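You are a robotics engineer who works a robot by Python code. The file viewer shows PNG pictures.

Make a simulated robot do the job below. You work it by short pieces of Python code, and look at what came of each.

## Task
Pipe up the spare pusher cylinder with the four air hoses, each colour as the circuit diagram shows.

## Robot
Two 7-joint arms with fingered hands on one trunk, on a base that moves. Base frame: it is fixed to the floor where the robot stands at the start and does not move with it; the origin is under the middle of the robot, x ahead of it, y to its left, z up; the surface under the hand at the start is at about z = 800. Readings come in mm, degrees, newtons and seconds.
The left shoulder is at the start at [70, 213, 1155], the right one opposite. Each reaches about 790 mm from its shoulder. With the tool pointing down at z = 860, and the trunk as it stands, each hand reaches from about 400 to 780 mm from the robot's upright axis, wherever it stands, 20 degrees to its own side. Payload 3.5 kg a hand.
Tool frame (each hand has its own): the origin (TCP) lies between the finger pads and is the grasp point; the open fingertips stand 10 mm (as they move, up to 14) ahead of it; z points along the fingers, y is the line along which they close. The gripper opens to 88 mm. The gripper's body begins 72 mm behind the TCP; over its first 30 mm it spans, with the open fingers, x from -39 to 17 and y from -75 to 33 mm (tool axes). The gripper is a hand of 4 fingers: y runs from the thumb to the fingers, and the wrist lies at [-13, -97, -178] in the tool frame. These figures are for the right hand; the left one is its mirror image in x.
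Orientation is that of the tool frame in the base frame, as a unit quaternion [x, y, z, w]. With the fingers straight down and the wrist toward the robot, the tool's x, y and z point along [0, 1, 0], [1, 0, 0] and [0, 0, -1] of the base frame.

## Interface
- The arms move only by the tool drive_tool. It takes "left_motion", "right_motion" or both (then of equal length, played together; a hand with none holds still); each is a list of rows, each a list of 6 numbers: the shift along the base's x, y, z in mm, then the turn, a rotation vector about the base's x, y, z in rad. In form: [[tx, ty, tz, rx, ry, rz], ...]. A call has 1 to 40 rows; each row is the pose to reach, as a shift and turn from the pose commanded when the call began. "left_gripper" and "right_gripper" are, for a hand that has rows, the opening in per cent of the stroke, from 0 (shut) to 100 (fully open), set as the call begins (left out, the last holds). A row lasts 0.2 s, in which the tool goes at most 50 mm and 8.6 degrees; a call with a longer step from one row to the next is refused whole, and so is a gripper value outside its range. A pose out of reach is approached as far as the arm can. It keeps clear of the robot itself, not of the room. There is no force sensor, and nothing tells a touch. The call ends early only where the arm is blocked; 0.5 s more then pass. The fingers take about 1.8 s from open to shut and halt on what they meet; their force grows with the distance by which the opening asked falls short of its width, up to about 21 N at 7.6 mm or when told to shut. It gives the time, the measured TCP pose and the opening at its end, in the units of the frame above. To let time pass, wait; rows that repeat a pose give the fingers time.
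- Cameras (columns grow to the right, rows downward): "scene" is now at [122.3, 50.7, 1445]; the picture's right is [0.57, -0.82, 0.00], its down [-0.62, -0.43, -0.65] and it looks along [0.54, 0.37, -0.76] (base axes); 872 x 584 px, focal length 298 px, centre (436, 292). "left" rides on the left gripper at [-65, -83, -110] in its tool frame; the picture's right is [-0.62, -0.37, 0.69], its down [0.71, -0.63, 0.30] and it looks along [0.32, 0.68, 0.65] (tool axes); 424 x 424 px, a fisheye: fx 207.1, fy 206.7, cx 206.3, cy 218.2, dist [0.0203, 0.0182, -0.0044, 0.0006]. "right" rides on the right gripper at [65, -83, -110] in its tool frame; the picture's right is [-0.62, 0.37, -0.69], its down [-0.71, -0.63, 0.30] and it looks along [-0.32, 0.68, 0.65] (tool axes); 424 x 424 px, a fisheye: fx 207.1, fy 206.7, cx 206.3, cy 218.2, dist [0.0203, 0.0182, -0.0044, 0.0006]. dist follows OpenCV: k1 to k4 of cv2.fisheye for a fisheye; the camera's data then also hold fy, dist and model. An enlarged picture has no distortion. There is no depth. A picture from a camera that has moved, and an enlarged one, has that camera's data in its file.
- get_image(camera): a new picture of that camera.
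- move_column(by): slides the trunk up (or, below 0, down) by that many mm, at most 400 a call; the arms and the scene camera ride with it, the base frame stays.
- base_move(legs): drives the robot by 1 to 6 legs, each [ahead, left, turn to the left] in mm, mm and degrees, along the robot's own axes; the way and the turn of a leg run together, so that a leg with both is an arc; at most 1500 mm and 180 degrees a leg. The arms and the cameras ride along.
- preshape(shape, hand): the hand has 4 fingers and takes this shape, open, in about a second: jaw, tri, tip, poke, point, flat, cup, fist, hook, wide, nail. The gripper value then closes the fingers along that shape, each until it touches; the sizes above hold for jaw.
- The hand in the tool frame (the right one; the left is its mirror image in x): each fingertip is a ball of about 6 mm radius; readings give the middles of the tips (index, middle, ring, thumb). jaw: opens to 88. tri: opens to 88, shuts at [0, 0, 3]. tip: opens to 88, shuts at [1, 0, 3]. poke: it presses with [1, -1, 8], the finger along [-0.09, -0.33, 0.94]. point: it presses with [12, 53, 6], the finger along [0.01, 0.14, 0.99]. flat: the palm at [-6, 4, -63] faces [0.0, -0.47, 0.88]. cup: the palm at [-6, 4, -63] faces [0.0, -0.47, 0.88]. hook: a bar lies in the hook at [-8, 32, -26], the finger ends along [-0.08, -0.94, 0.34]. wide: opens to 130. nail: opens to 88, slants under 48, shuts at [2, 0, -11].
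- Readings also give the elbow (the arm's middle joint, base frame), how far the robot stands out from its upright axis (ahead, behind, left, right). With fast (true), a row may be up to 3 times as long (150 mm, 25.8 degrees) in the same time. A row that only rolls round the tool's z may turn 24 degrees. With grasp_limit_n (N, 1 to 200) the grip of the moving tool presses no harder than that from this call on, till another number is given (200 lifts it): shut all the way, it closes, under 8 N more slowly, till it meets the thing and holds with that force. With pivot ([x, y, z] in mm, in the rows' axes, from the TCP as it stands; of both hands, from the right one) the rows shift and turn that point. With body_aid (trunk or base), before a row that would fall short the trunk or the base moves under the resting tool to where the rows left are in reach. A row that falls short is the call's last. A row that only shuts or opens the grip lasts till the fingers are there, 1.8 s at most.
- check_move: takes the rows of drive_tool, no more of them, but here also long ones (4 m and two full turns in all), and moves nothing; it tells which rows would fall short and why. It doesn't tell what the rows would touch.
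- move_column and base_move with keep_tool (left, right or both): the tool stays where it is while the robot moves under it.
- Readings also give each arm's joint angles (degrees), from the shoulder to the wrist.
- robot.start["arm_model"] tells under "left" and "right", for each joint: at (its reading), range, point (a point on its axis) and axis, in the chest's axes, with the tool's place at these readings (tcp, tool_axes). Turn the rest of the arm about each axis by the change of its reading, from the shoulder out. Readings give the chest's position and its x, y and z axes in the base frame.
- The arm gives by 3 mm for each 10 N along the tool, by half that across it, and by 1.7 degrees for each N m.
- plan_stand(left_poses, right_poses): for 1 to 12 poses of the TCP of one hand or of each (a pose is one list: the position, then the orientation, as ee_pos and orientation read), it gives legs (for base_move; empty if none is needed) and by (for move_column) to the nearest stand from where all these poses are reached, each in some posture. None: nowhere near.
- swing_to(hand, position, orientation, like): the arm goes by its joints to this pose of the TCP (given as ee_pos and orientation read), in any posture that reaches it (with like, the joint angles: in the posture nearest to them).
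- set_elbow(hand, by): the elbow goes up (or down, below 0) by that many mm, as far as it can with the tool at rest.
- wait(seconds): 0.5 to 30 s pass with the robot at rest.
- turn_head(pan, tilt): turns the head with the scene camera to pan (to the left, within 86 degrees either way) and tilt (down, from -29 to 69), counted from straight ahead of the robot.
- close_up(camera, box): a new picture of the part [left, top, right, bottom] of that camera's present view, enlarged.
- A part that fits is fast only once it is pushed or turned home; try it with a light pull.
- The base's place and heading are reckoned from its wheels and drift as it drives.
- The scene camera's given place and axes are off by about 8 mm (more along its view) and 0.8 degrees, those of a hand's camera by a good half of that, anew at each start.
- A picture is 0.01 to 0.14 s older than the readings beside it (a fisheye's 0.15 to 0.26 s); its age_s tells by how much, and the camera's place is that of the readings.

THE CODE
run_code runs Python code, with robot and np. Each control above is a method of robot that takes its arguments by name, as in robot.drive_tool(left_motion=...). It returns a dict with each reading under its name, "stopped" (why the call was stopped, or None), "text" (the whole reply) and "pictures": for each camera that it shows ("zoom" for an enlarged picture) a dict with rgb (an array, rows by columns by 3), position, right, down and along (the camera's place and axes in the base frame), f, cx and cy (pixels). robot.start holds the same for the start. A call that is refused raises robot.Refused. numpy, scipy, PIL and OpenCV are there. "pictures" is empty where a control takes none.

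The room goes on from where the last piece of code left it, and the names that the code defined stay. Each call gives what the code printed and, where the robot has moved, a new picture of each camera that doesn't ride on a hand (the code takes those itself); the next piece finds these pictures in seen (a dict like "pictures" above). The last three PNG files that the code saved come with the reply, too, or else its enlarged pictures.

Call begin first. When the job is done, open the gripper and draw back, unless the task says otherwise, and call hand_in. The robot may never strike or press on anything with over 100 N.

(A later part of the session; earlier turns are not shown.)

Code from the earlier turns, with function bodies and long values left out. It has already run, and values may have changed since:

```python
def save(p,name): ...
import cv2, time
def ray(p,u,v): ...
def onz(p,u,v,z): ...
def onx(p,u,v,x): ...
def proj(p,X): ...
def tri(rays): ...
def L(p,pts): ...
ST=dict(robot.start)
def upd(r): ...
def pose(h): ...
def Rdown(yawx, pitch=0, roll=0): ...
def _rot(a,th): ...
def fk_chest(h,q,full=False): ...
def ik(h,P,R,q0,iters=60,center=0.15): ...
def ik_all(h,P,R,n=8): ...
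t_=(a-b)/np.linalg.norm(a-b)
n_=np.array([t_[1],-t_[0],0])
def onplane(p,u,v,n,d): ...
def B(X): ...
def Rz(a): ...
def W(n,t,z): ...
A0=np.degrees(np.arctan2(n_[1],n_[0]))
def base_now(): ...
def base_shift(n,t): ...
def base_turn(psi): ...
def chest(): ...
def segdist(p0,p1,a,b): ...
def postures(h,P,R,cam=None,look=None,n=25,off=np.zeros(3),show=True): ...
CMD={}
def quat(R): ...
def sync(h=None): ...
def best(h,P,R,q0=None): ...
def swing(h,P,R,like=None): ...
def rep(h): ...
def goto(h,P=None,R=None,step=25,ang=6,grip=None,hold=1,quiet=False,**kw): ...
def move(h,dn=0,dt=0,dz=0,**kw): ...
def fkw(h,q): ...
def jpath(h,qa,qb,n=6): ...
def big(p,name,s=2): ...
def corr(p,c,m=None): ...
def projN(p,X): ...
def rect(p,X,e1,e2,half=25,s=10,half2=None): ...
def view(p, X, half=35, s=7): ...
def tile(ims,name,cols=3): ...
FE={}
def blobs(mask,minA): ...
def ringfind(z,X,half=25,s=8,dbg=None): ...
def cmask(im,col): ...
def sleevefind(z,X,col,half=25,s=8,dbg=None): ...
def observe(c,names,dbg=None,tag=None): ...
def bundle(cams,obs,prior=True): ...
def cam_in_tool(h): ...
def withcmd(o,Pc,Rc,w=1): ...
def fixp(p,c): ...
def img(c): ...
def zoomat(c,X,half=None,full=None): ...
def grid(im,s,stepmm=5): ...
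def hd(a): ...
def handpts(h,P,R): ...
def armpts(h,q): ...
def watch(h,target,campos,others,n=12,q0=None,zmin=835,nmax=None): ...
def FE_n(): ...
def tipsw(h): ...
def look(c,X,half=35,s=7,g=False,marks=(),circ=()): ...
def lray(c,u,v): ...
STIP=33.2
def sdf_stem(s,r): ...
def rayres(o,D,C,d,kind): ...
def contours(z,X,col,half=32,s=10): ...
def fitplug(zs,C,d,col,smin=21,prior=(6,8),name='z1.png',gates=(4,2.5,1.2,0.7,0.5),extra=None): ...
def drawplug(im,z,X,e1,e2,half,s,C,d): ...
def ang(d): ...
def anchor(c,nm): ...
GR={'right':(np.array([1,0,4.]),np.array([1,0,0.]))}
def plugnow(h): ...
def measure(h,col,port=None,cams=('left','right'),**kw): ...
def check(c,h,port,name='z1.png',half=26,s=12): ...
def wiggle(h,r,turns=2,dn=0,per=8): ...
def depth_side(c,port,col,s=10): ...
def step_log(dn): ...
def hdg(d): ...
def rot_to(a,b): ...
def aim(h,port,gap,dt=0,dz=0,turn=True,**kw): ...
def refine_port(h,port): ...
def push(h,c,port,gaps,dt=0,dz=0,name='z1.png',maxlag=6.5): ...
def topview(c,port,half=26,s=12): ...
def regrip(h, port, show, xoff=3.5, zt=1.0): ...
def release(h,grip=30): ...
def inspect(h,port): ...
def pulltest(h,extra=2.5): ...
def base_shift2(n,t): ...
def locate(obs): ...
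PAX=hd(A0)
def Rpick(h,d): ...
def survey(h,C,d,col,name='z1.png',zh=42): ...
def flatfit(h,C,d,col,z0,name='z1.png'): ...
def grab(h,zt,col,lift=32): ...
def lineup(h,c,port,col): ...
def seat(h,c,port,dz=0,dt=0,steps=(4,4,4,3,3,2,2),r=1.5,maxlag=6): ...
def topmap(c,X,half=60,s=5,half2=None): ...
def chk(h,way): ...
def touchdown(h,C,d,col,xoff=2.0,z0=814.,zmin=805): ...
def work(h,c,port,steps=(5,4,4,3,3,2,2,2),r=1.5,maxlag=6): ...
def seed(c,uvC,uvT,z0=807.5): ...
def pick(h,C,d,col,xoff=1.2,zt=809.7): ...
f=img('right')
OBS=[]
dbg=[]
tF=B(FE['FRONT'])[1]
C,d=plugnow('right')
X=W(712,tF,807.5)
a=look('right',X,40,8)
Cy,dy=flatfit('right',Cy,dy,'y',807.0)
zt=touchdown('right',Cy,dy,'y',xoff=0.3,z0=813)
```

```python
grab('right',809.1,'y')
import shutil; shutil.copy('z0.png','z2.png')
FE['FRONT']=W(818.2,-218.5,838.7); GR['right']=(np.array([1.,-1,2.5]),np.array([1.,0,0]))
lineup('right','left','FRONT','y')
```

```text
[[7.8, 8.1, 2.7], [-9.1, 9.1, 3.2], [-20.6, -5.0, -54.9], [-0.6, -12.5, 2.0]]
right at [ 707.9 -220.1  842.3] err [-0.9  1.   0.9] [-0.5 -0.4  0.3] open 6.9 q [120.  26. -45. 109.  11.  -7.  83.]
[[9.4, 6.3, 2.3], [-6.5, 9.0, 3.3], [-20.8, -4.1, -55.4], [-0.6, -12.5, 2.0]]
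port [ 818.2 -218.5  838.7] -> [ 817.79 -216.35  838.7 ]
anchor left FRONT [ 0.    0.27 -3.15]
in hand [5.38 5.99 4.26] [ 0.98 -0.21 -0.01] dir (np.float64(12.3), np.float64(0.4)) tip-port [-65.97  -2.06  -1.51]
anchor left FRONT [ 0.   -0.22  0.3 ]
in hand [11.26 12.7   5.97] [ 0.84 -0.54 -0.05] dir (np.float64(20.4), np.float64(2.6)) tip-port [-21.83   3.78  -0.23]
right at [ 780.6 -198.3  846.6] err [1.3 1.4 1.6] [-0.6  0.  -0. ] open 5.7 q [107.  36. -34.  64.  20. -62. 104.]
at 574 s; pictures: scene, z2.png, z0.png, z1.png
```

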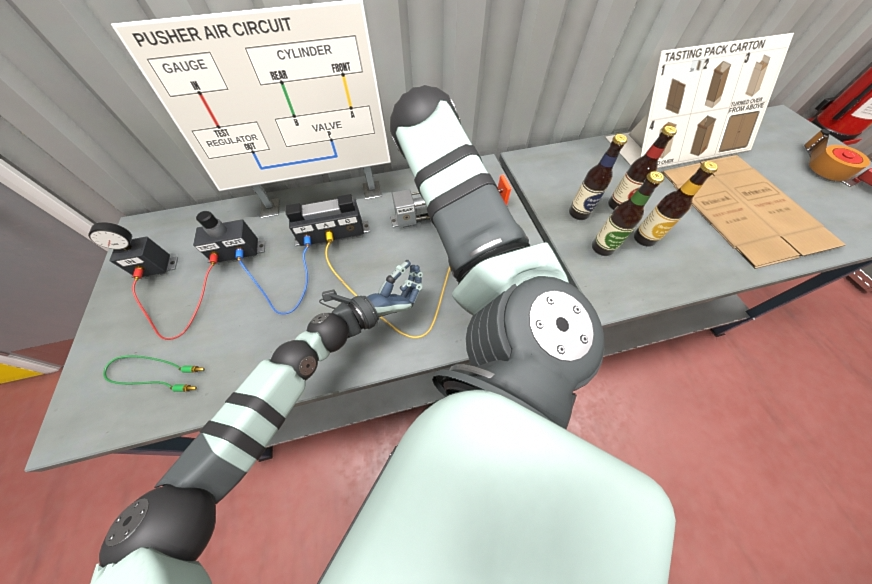

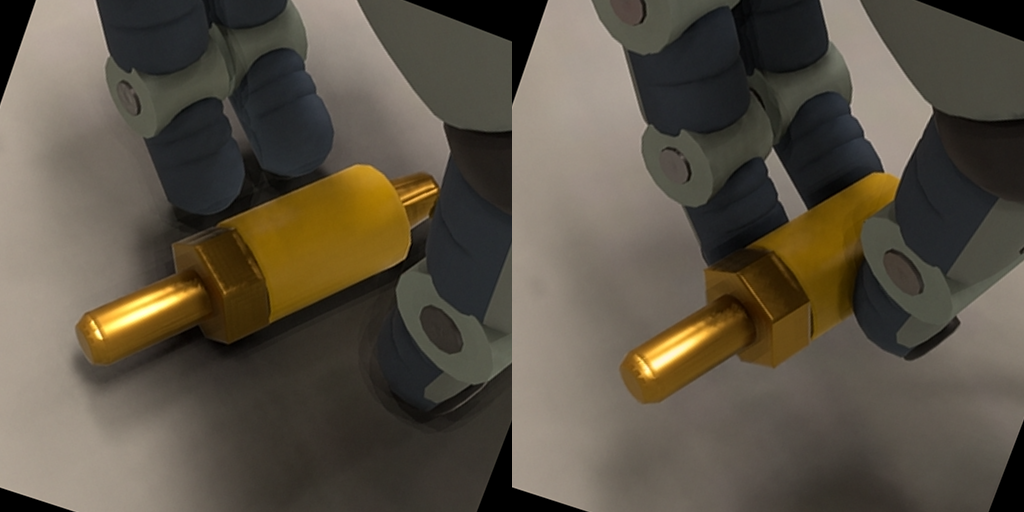

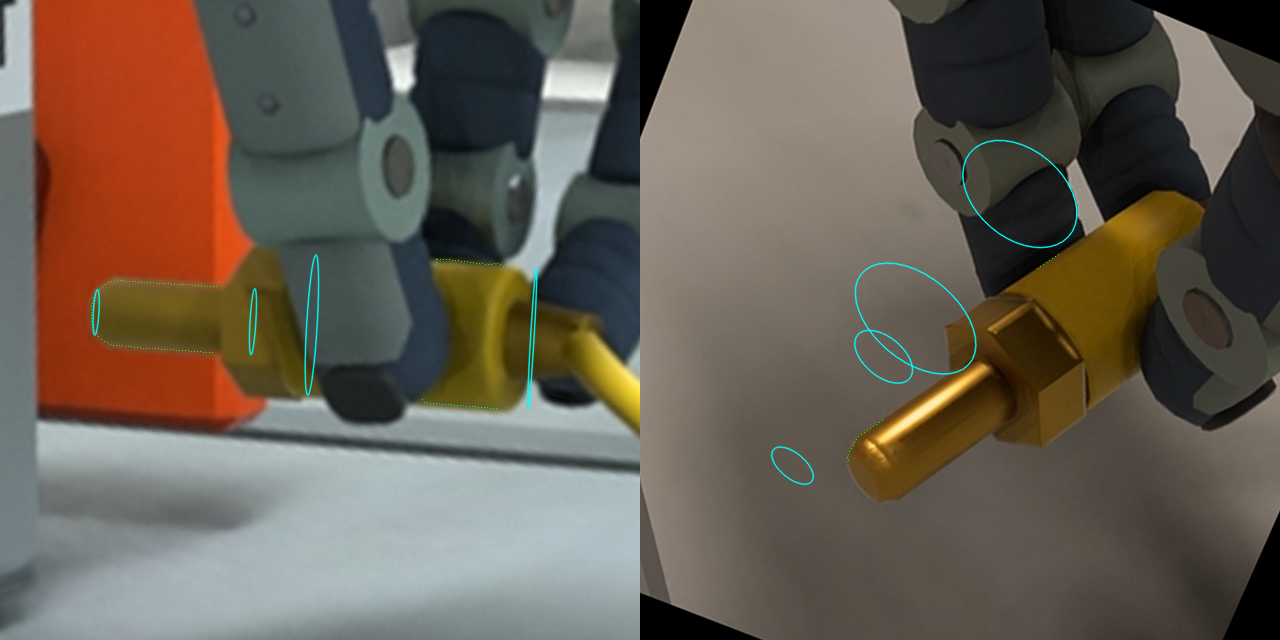

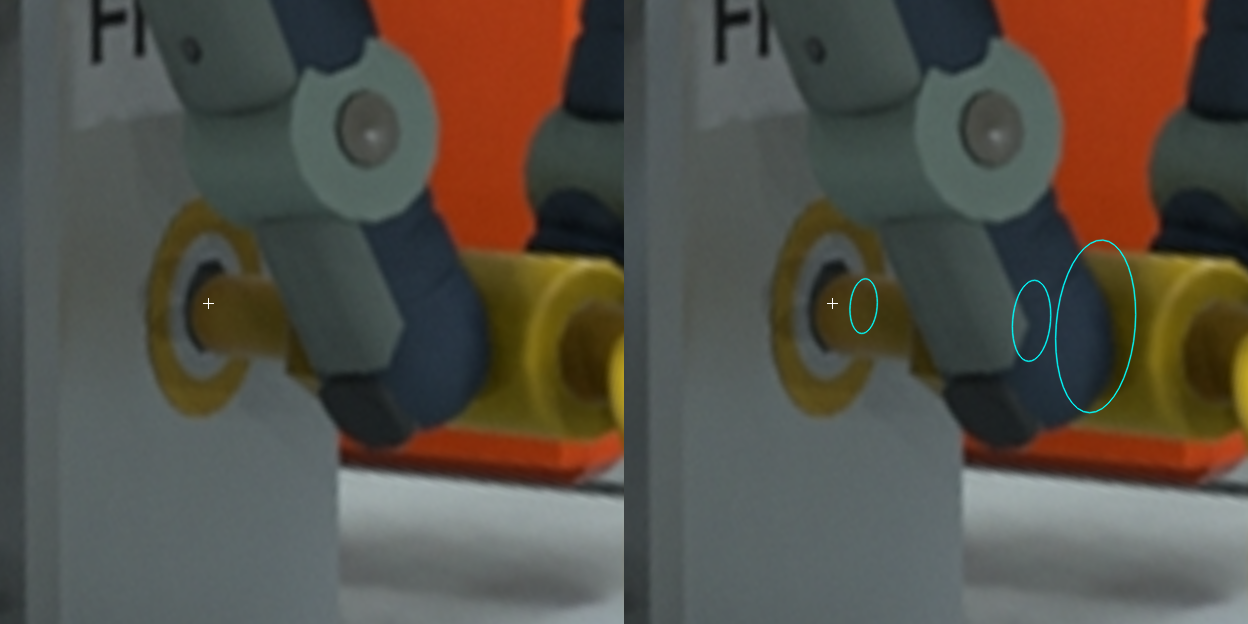

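```python
move('right',dn=-30,step=10,hold=0,quiet=True)
GR['right']=(np.array([1.,-2,2.5]),np.array([np.cos(.2),-np.sin(.2),0]))
goto('right',FE['FRONT']-104*PAX+[0,0,3],Rdown(A0-10),step=12,ang=4,hold=3)
anchor('left','FRONT')
C,d=plugnow('right'); tile([look('left',C+12*d,32,10,marks=[C,C+STIP*d]),look('right',C+12*d,32,10,marks=[C,C+STIP*d])],'z0.png'); print(ST['right_fingertips'])
```

```text
right at [ 714.1 -215.8  841.7] err [0.3 0.6 0. ] [-0.5 -0.  -0.1] open 5.7 q [120.  29. -41. 100.  16. -24.  94.]
anchor left FRONT [-0.    0.29 -0.16]
[[7.4, 6.4, 4.4], [-7.1, 8.0, 3.2], [-20.7, -4.8, -56.7], [0.3, -11.9, 1.5]]
at 577 s; pictures: scene, z0.png
```

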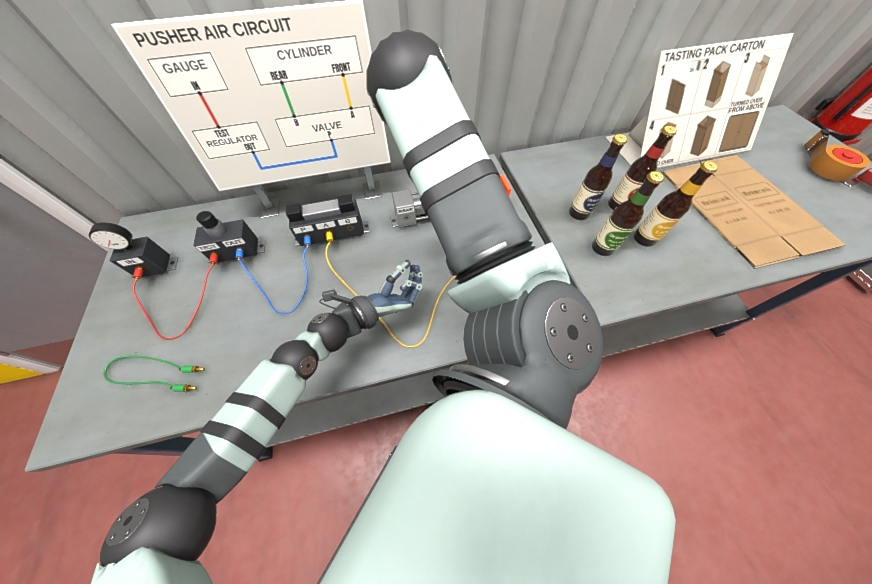

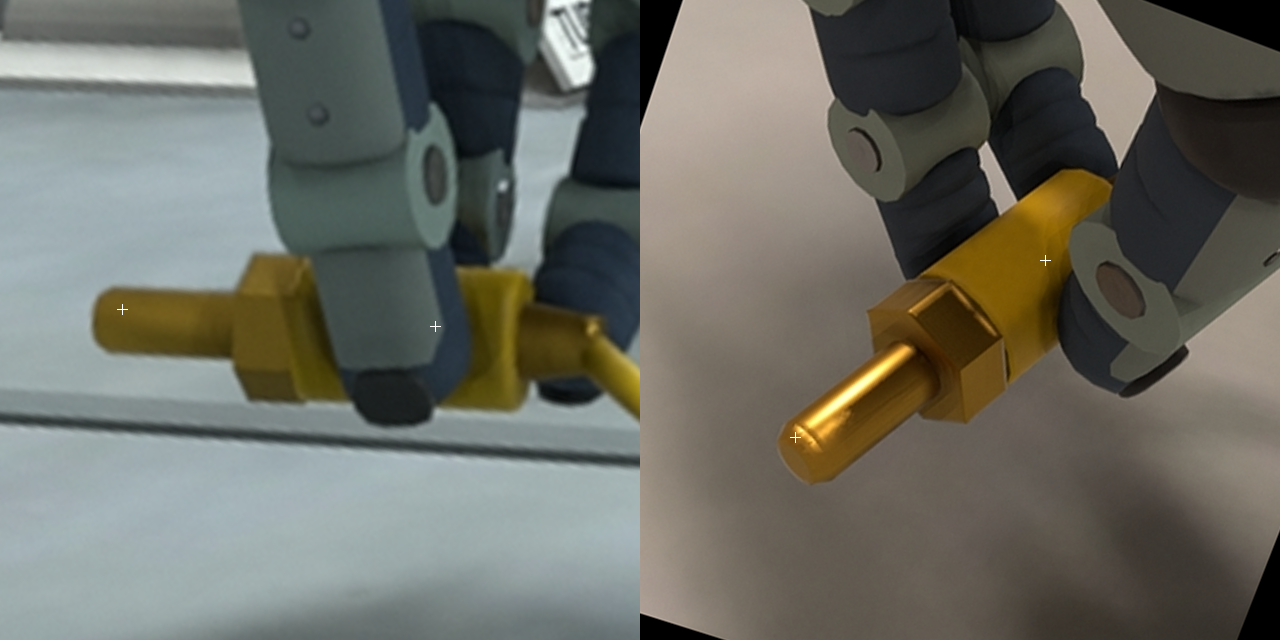

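```python
GR['right']=(np.array([1.5,-2.5,3.]),np.array([np.cos(.22),-np.sin(.22),0]))
measure('right','y','FRONT',name='z2.png')
aim('right','FRONT',70,hold=3); refine_port('right','FRONT'); anchor('left','FRONT')
aim('right','FRONT',26,step=12,hold=3); anchor('left','FRONT'); _=measure('right','y','FRONT',name='z0.png')
```

```text
in hand [ 2.58 -2.48  3.25] [ 0.97 -0.25 -0.  ] dir (np.float64(4.4), np.float64(0.2)) tip-port [-67.92   4.56  -0.14]
right at [ 710.9 -216.5  841.2] err [-0.6  1.6 -0.8] [-0.3 -0.1  0.2] open 5.7 q [120.  30. -40.  99.  17. -28.  97.]
no ring in own camera
anchor left FRONT [ 0.   -0.07  0.12]
right at [ 757.7 -218.3  843.3] err [ 2.2 -0.2  1.3] [-0.3 -0.1  0.2] open 5.7 q [116.  32. -39.  86.  16. -36.  95.]
anchor left FRONT [-0.   -0.26  0.02]
in hand [ 2.46 -2.19  2.98] [ 0.97 -0.25  0.  ] dir (np.float64(-0.0), np.float64(-0.4)) tip-port [-26.2   -0.25   0.02]
at 579 s; pictures: scene, z2.png, z0.png
```

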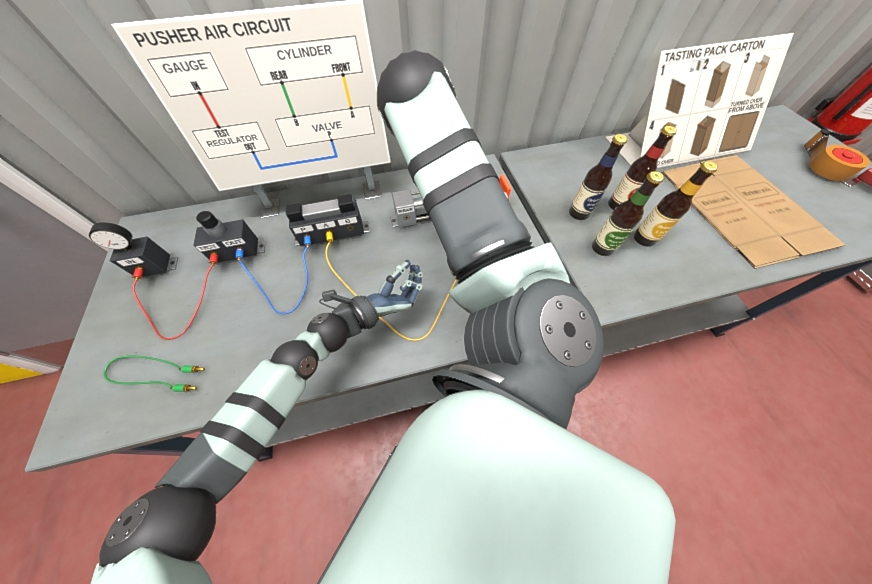

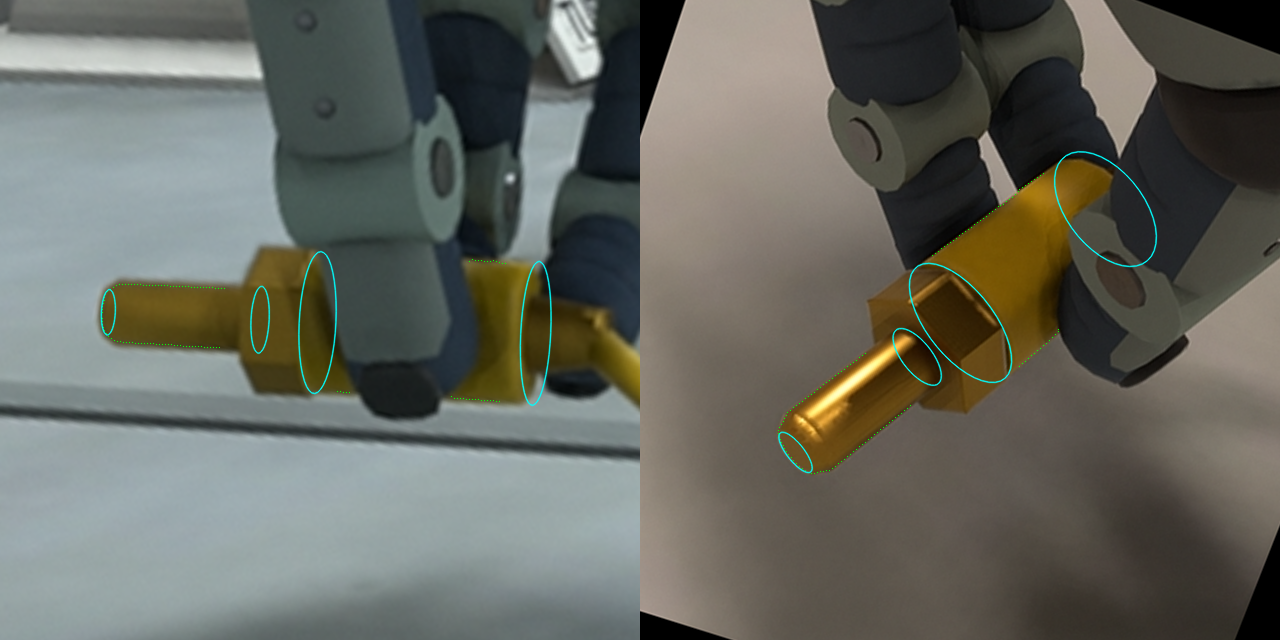

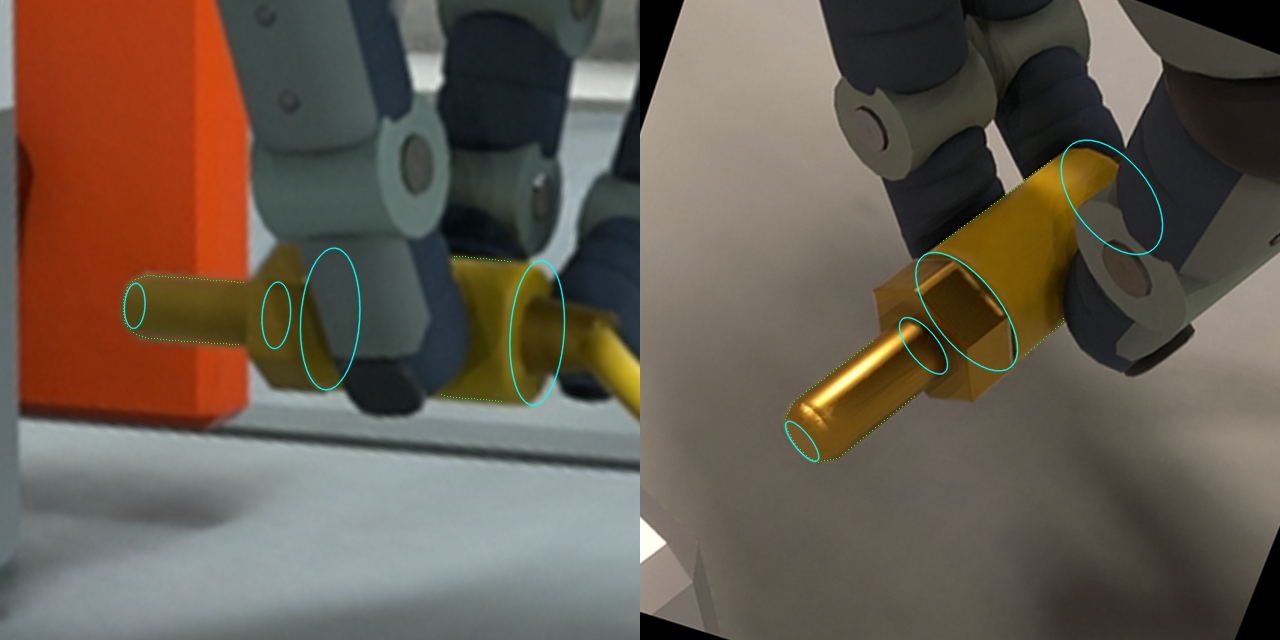

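```python
aim('right','FRONT',2.5,step=6,hold=3); _=check('left','right','FRONT')
```

```text
right at [ 779.8 -218.   842.7] err [ 0.6 -0.1  1. ] [-0.6 -0.1  0.2] open 5.7 q [113.  33. -38.  79.  16. -40.  94.]
at 580 s; pictures: scene, z1.png
```

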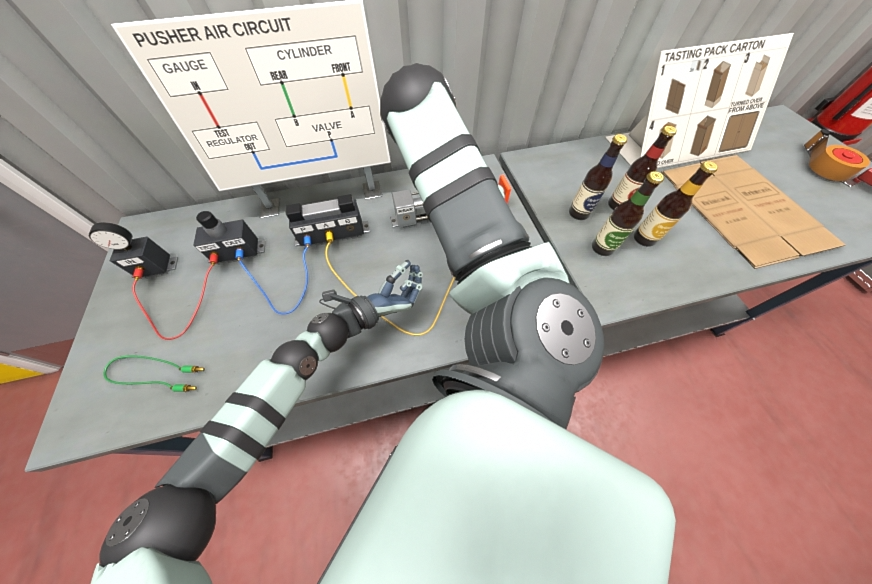

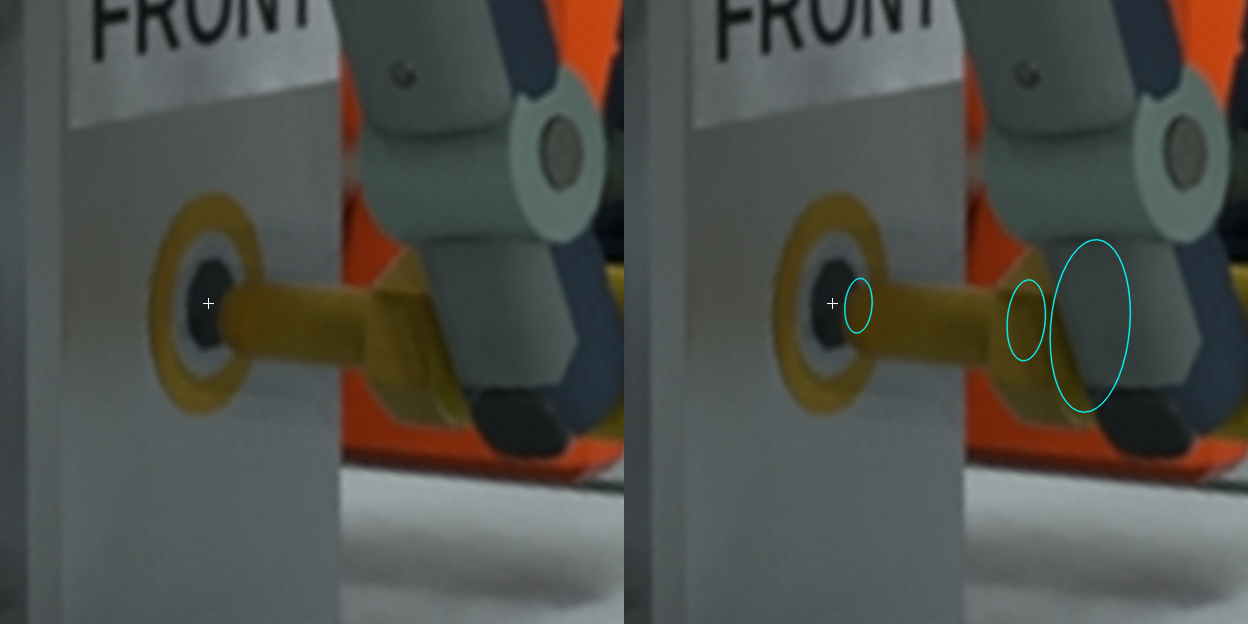

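```python
seat('right','left','FRONT',dz=1.0,dt=0,r=1.8)
```

```text
right at [ 784.8 -217.5  843.1] err [-0.8  0.3  0.4] [-0.6 -0.1  0.2] open 5.7 q [112.  33. -38.  77.  16. -41.  94.]
right at [ 788.8 -217.6  842.2] err [-0.9 -0.4 -1. ] [-0.7  0.1 -0.1] open 3.4 q [112.  33. -38.  76.  16. -42.  94.]
right at [ 789.4 -217.4  842.8] err [-4.2 -0.2 -0.4] [-0.7  0.3 -0.3] open 1.9 q [111.  34. -38.  75.  16. -43.  94.]
right at [ 790.3 -218.5  843.8] err [-7.3 -1.2  0.6] [-0.5  0.6 -0.5] open 2.0 q [110.  34. -37.  73.  16. -44.  94.]
[[9.2, 6.5, 4.0], [-5.3, 7.6, 4.0], [-20.7, -4.8, -56.7], [0.8, -12.0, 2.5]]
at 590 s; pictures: scene, z1.png
```

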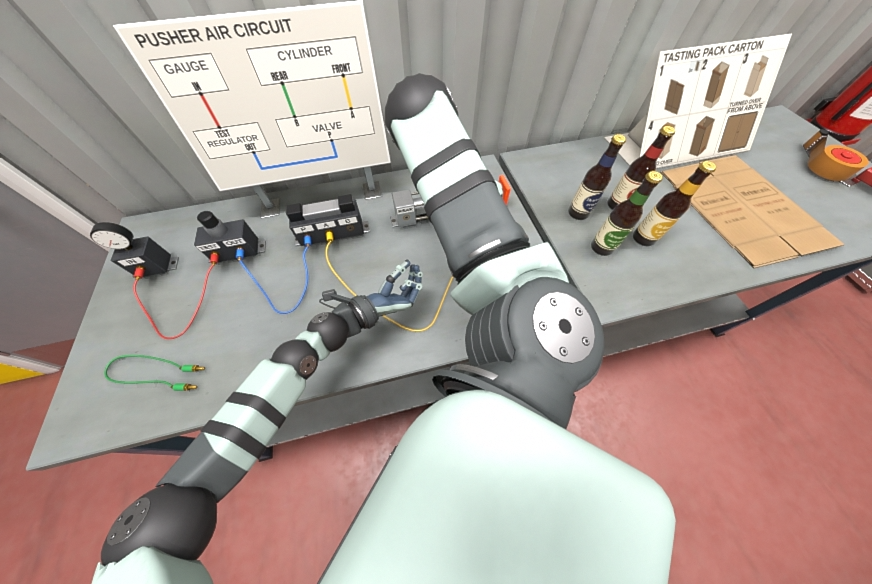

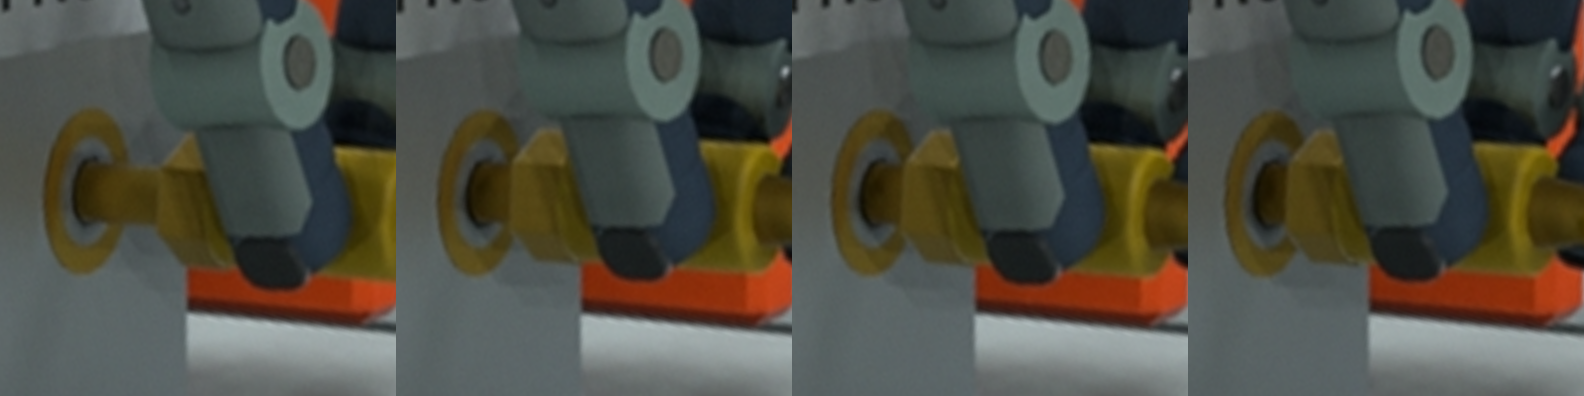

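```python
move('right',dn=-1,dt=0.8,hold=0,quiet=True); work('right','left','FRONT',steps=(0,0,1,1),r=2.5,maxlag=7.2)
```

```text
right at [ 791.1 -217.5  842.6] err [-5.5 -1.1 -0.6] [-0.6  0.3 -0.5] open 0.2 q [110.  34. -37.  74.  17. -44.  94.]
right at [ 791.5 -217.7  842.9] err [-5.2 -1.2 -0.3] [-0.5  0.4 -0.5] open 0.1 q [110.  34. -37.  74.  17. -44.  94.]
right at [ 791.5 -217.1  842.9] err [-6.2 -0.6 -0.3] [-0.5  0.4 -0.5] open 0.4 q [110.  34. -37.  73.  17. -44.  94.]
right at [ 794.1 -218.4  842.7] err [-4.5 -1.9 -0.5] [-0.5  0.3 -0.5] open 0.4 q [110.  34. -37.  73.  17. -44.  93.]
[[10.5, 6.3, 4.8], [-5.7, 6.8, 4.3], [-20.7, -4.8, -56.7], [0.9, -11.4, 3.0]]
at 599 s; pictures: scene, z1.png
```

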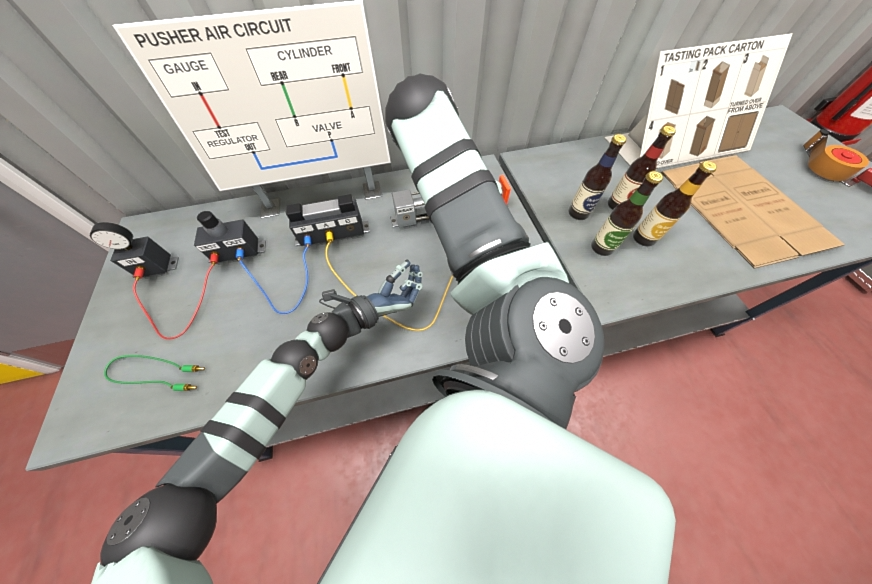

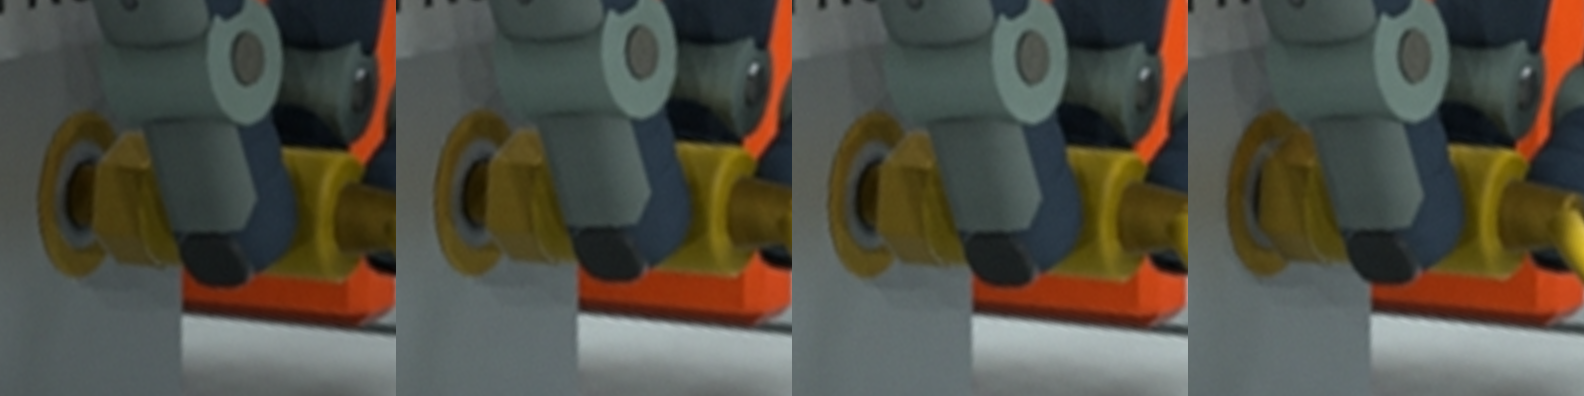

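```python
work('right','left','FRONT',steps=(1.5,1,1,1),r=2.2,maxlag=6.5)
```

```text
right at [ 795.1 -216.4  843.7] err [-5.1  0.1  0.5] [-0.6  0.4 -0.4] open 0.4 q [110.  34. -37.  72.  17. -45.  93.]
right at [ 795.6 -216.2  843.5] err [-5.5  0.3  0.3] [-0.6  0.5 -0.5] open 0.4 q [110.  35. -36.  72.  18. -45.  93.]
right at [ 794.2 -217.3  843.9] err [-7.9 -0.8  0.7] [-0.5  0.6 -0.5] open 0.3 q [110.  35. -36.  72.  18. -45.  93.]
[[10.5, 6.3, 4.8], [-5.7, 6.8, 4.3], [-20.7, -4.8, -56.7], [-1.0, -11.6, 2.7]]
at 606 s; pictures: scene, z1.png
```

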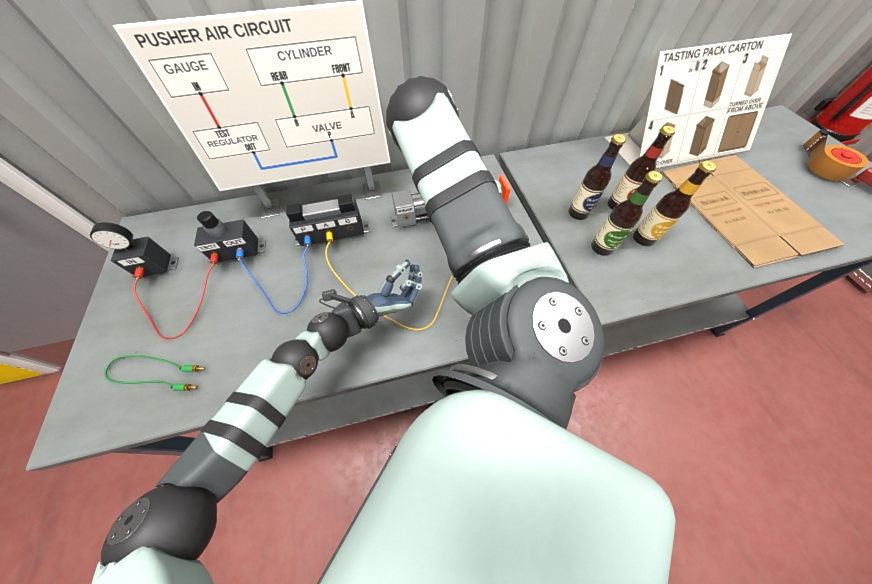

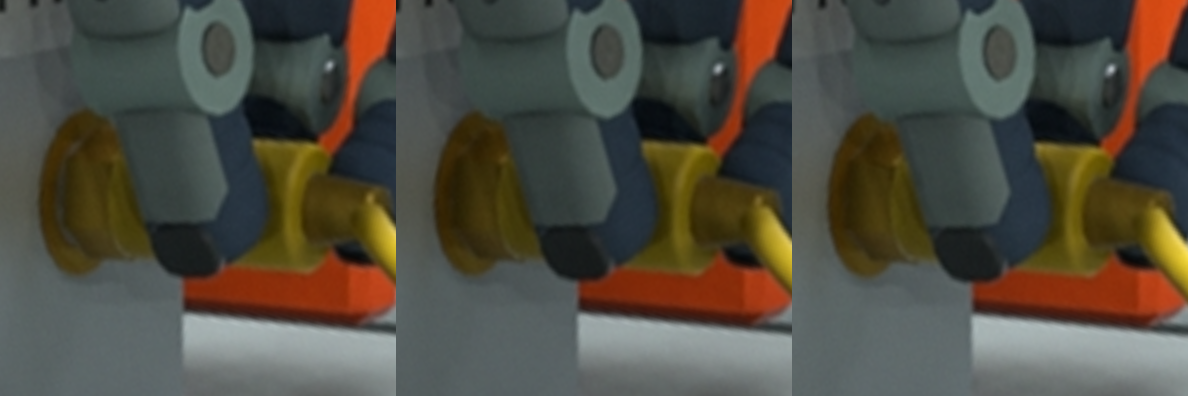

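```python
pulltest('right',1.5)
release('right',30); tile([inspect('right','FRONT'),look('left',FE['FRONT']-14*PAX,22,8)],'z0.png')
goto('right',W(690,-130,950),Rdown(40),hold=1); move('left',dz=25,hold=0,quiet=True)
```

```text
right at [ 793.7 -215.7  842.8] err [ 2.   0.7 -0.4] [-0.3 -0.3  0.1] open 0.1 q [112.  34. -37.  75.  18. -42.  93.]
right at [ 689.7 -128.6  949.5] err [-0.3  1.4 -0.5] [-0.2 -0.3  0.3] open 27.1 q [139.   3. -48. 129.   7.  -3.  67.]
at 616 s; pictures: scene, z0.png
```

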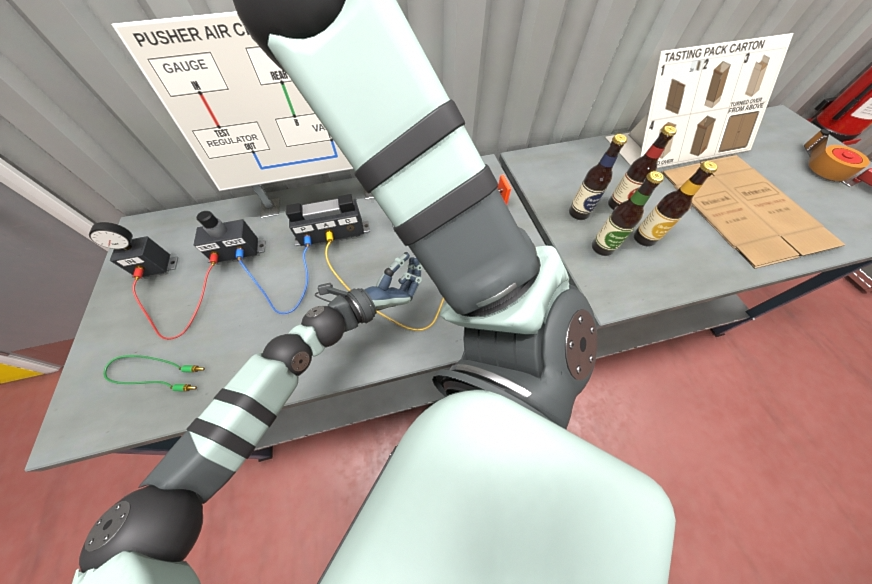

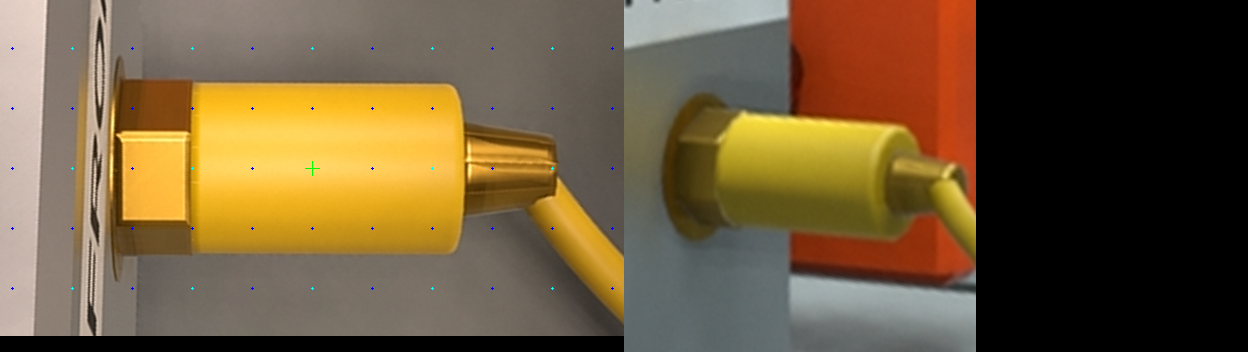

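```python
S=seen['scene']
def benchmap(c,n0=400,n1=860,t0=-330,t1=790,s=1.2,z=803):
    p=img(c); X=W((n0+n1)/2,(t0+t1)/2,z); im=rect(p,X,-t_,-n_,(t1-t0)/2,s,(n1-n0)/2).copy()
    for t in range(int(np.ceil(t0/100))*100,t1,100):
        x=int((t1-t)*s); cv2.line(im,(x,0),(x,im.shape[0]),(255,255,255),1); cv2.putText(im,str(t),(x+2,12),0,0.4,(255,255,0))
    for n in range(int(np.ceil(n0/100))*100,n1,100):
        y=int((n1-n)*s); cv2.line(im,(0,y),(im.shape[1],y),(255,255,255),1); cv2.putText(im,str(n),(2,y-2),0,0.4,(255,255,0))
    return im
m1=benchmap('scene')
base_shift2(118,470); base_shift2(116,885)
for h in CMD: CMD[h]=(pose(h)[0],CMD[h][1])
m2=benchmap('scene'); tile([m1,m2],'z0.png',1)
f=img('right'); big(f,'z1.png')
```

```text
left at [588.9 457.  951.1] err [ 5.2 -3.6  1.2] [-0.2 -0.1  0.3] open 6.1 q [ 65. -11.  83.  73.  10. -21.  96.]
right at [679.3 302.2 950.9] err [ 3.9 -3.6  0.9] [-0.4 -0.4  0.2] open 27.1 q [139.   3. -48. 129.   7.  -3.  67.]
(array([107.3 , 480.05]), np.float64(45.07579715878168))
left at [593.3 862.7 951.3] err [ 4.1 -5.4  1.4] [-0.1 -0.2  0.1] open 6.1 q [ 65. -11.  83.  73.  10. -21.  96.]
right at [683.9 707.5 951.2] err [ 3.5 -5.5  1.2] [-0.4 -0.4  0. ] open 27.1 q [139.   3. -48. 129.   7.  -3.  67.]
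(array([112.91, 889.22]), np.float64(44.87579715878168))
at 622 s; pictures: scene, z0.png, z1.png
```

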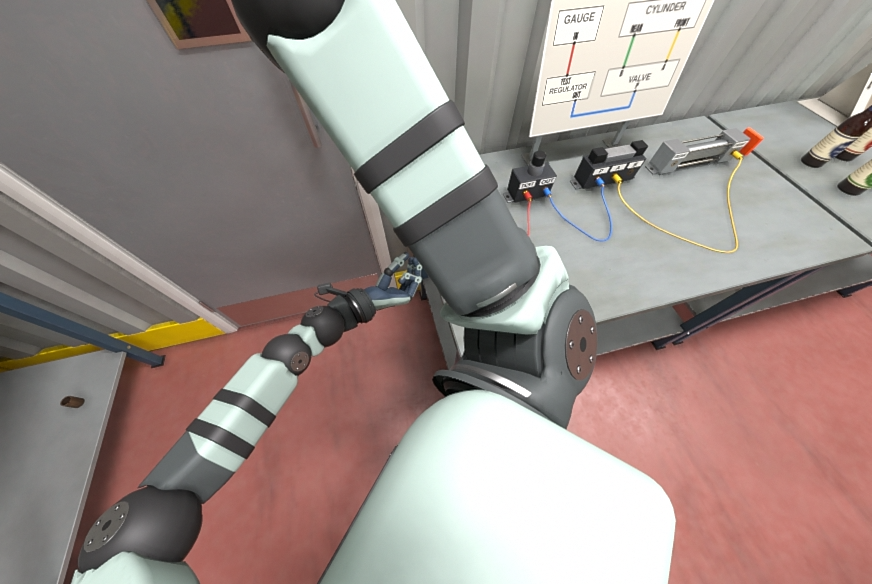

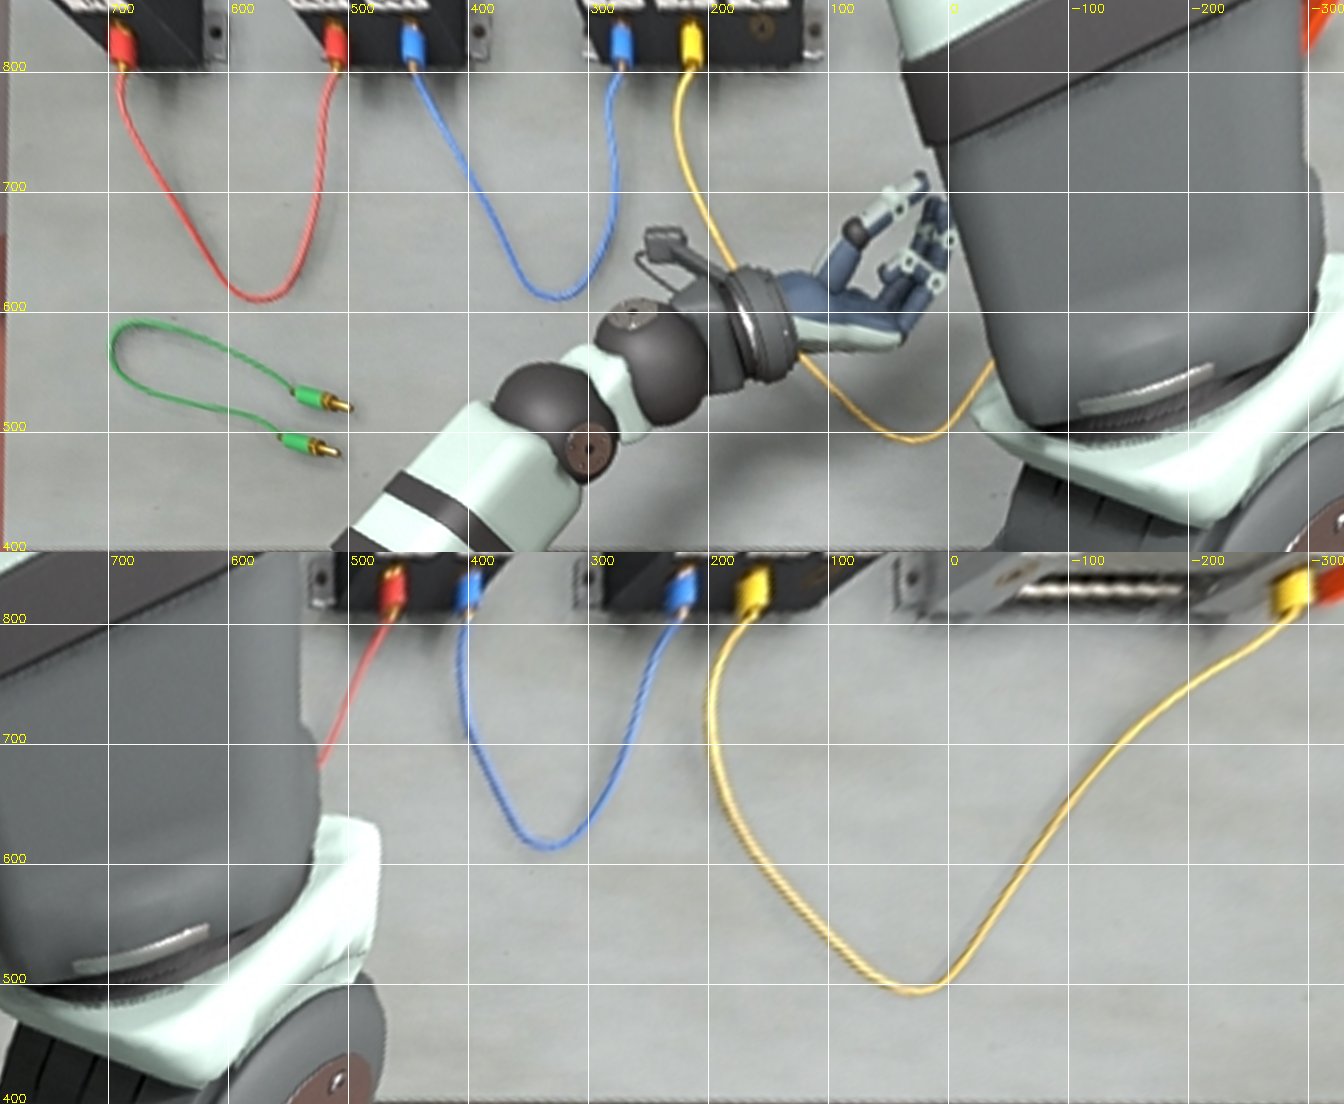

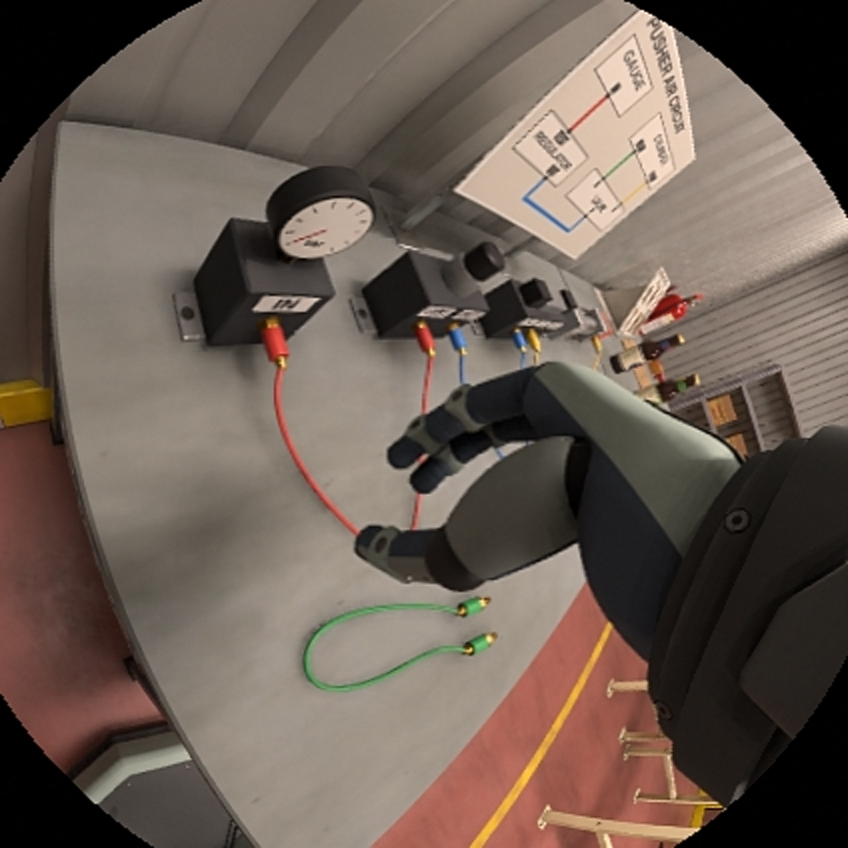

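```python
Cg=onz(f,473/2-.25,607/2-.25,807.5); dg=hd(-95); print(B(Cg)); R=Rpick('right',dg)
way=[(W(660,600,900),Rdown(0)),(W(590,550,870),Rdown(-50)),(Cg+R@np.array([0,-18,-38.]),R),(Cg+[0,0,2],R)]
chk('right',way)
goto('right',*way[0],step=20,hold=0); goto('right',*way[1],step=20,hold=0); goto('right',*way[2],step=20,hold=3,grip=28)
tile([look('right',Cg+10*dg,40,8)],'z0.png')
```

```text
[541.54 529.93 807.5 ]
every row is in reach
right at [659.6 599.6 900.7] err [-0.4 -0.4  0.7] [-0.3 -0.6  0. ] open 27.1 q [132.  22. -52. 116.  12. -19.  90.]
right at [589.4 548.1 868.4] err [-0.6 -1.9 -1.6] [-0.4  0.4 -0.2] open 27.1 q [137.  42. -56. 104.  16. -44. 119.]
right at [558.9 525.2 845.1] err [-0.1 -0.  -0.4] [-0.2  0.6  0.1] open 25.1 q [158.  60. -69.  90.  19. -61. 145.]
at 628 s; pictures: scene, z0.png
```

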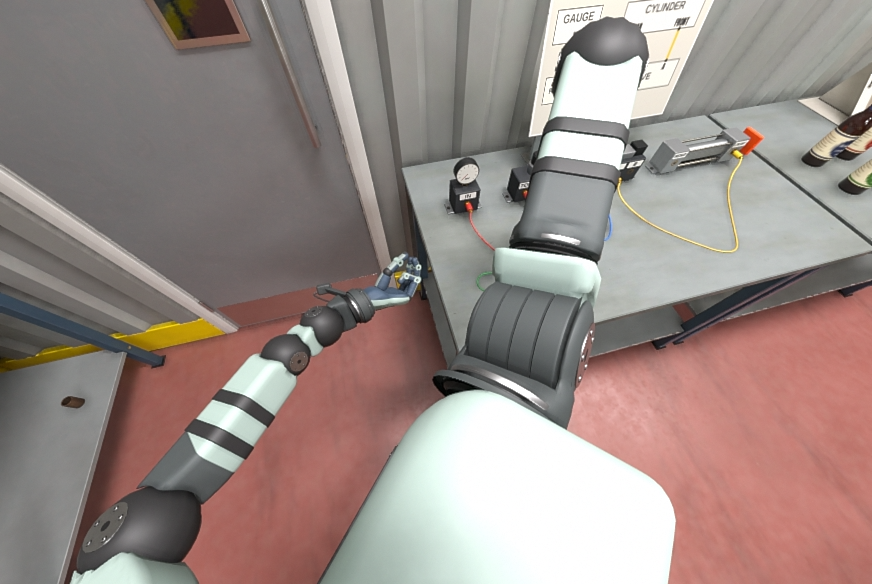

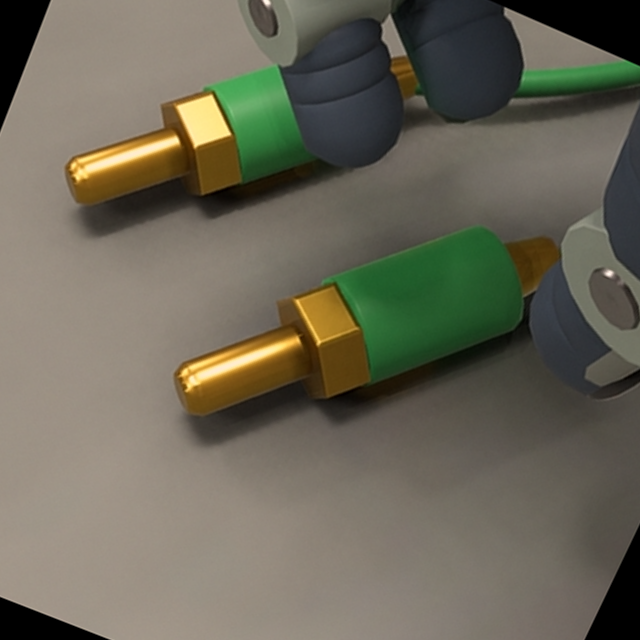

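```python
Cg,dg=seed('right',(425,303),(183,393))
Cg,dg=flatfit('right',Cg,dg,'g',807.5); print(B(Cg),ang(dg))
zt=touchdown('right',Cg,dg,'g',xoff=0.5,z0=813); print(zt)
if 807.5<zt<811.5: grab('right',zt+0.2,'g')
```

```text
[545.64 532.08 807.5 ] (np.float64(-106.6), np.float64(0.0))
z 811.8 sunk 2.15 step 2.15 read 0.6 1.0
z 810.5 sunk 4.04 step 1.89 read 0.4 1.0
z 809.2 sunk 4.22 step 0.18 read 0.5 1.0
z 808.0 sunk 4.68 step 0.45 read 2.0 1.0
808.3238495935728
[[7.1, 3.2, 3.1], [-5.7, 4.8, 3.4], [-20.6, -4.7, -55.5], [-2.1, -7.7, 2.7]]
right at [545.8 531.6 841.2] err [-0.  -0.9  0.4] [-0.3  0.7  0. ] open 0.0 q [161.  60. -71.  94.  19. -59. 147.]
[[7.4, 3.6, 3.1], [-7.5, 3.4, 3.1], [-20.9, -2.8, -55.4], [-2.1, -9.2, 2.7]]
at 640 s; pictures: scene, z1.png, z0.png
```

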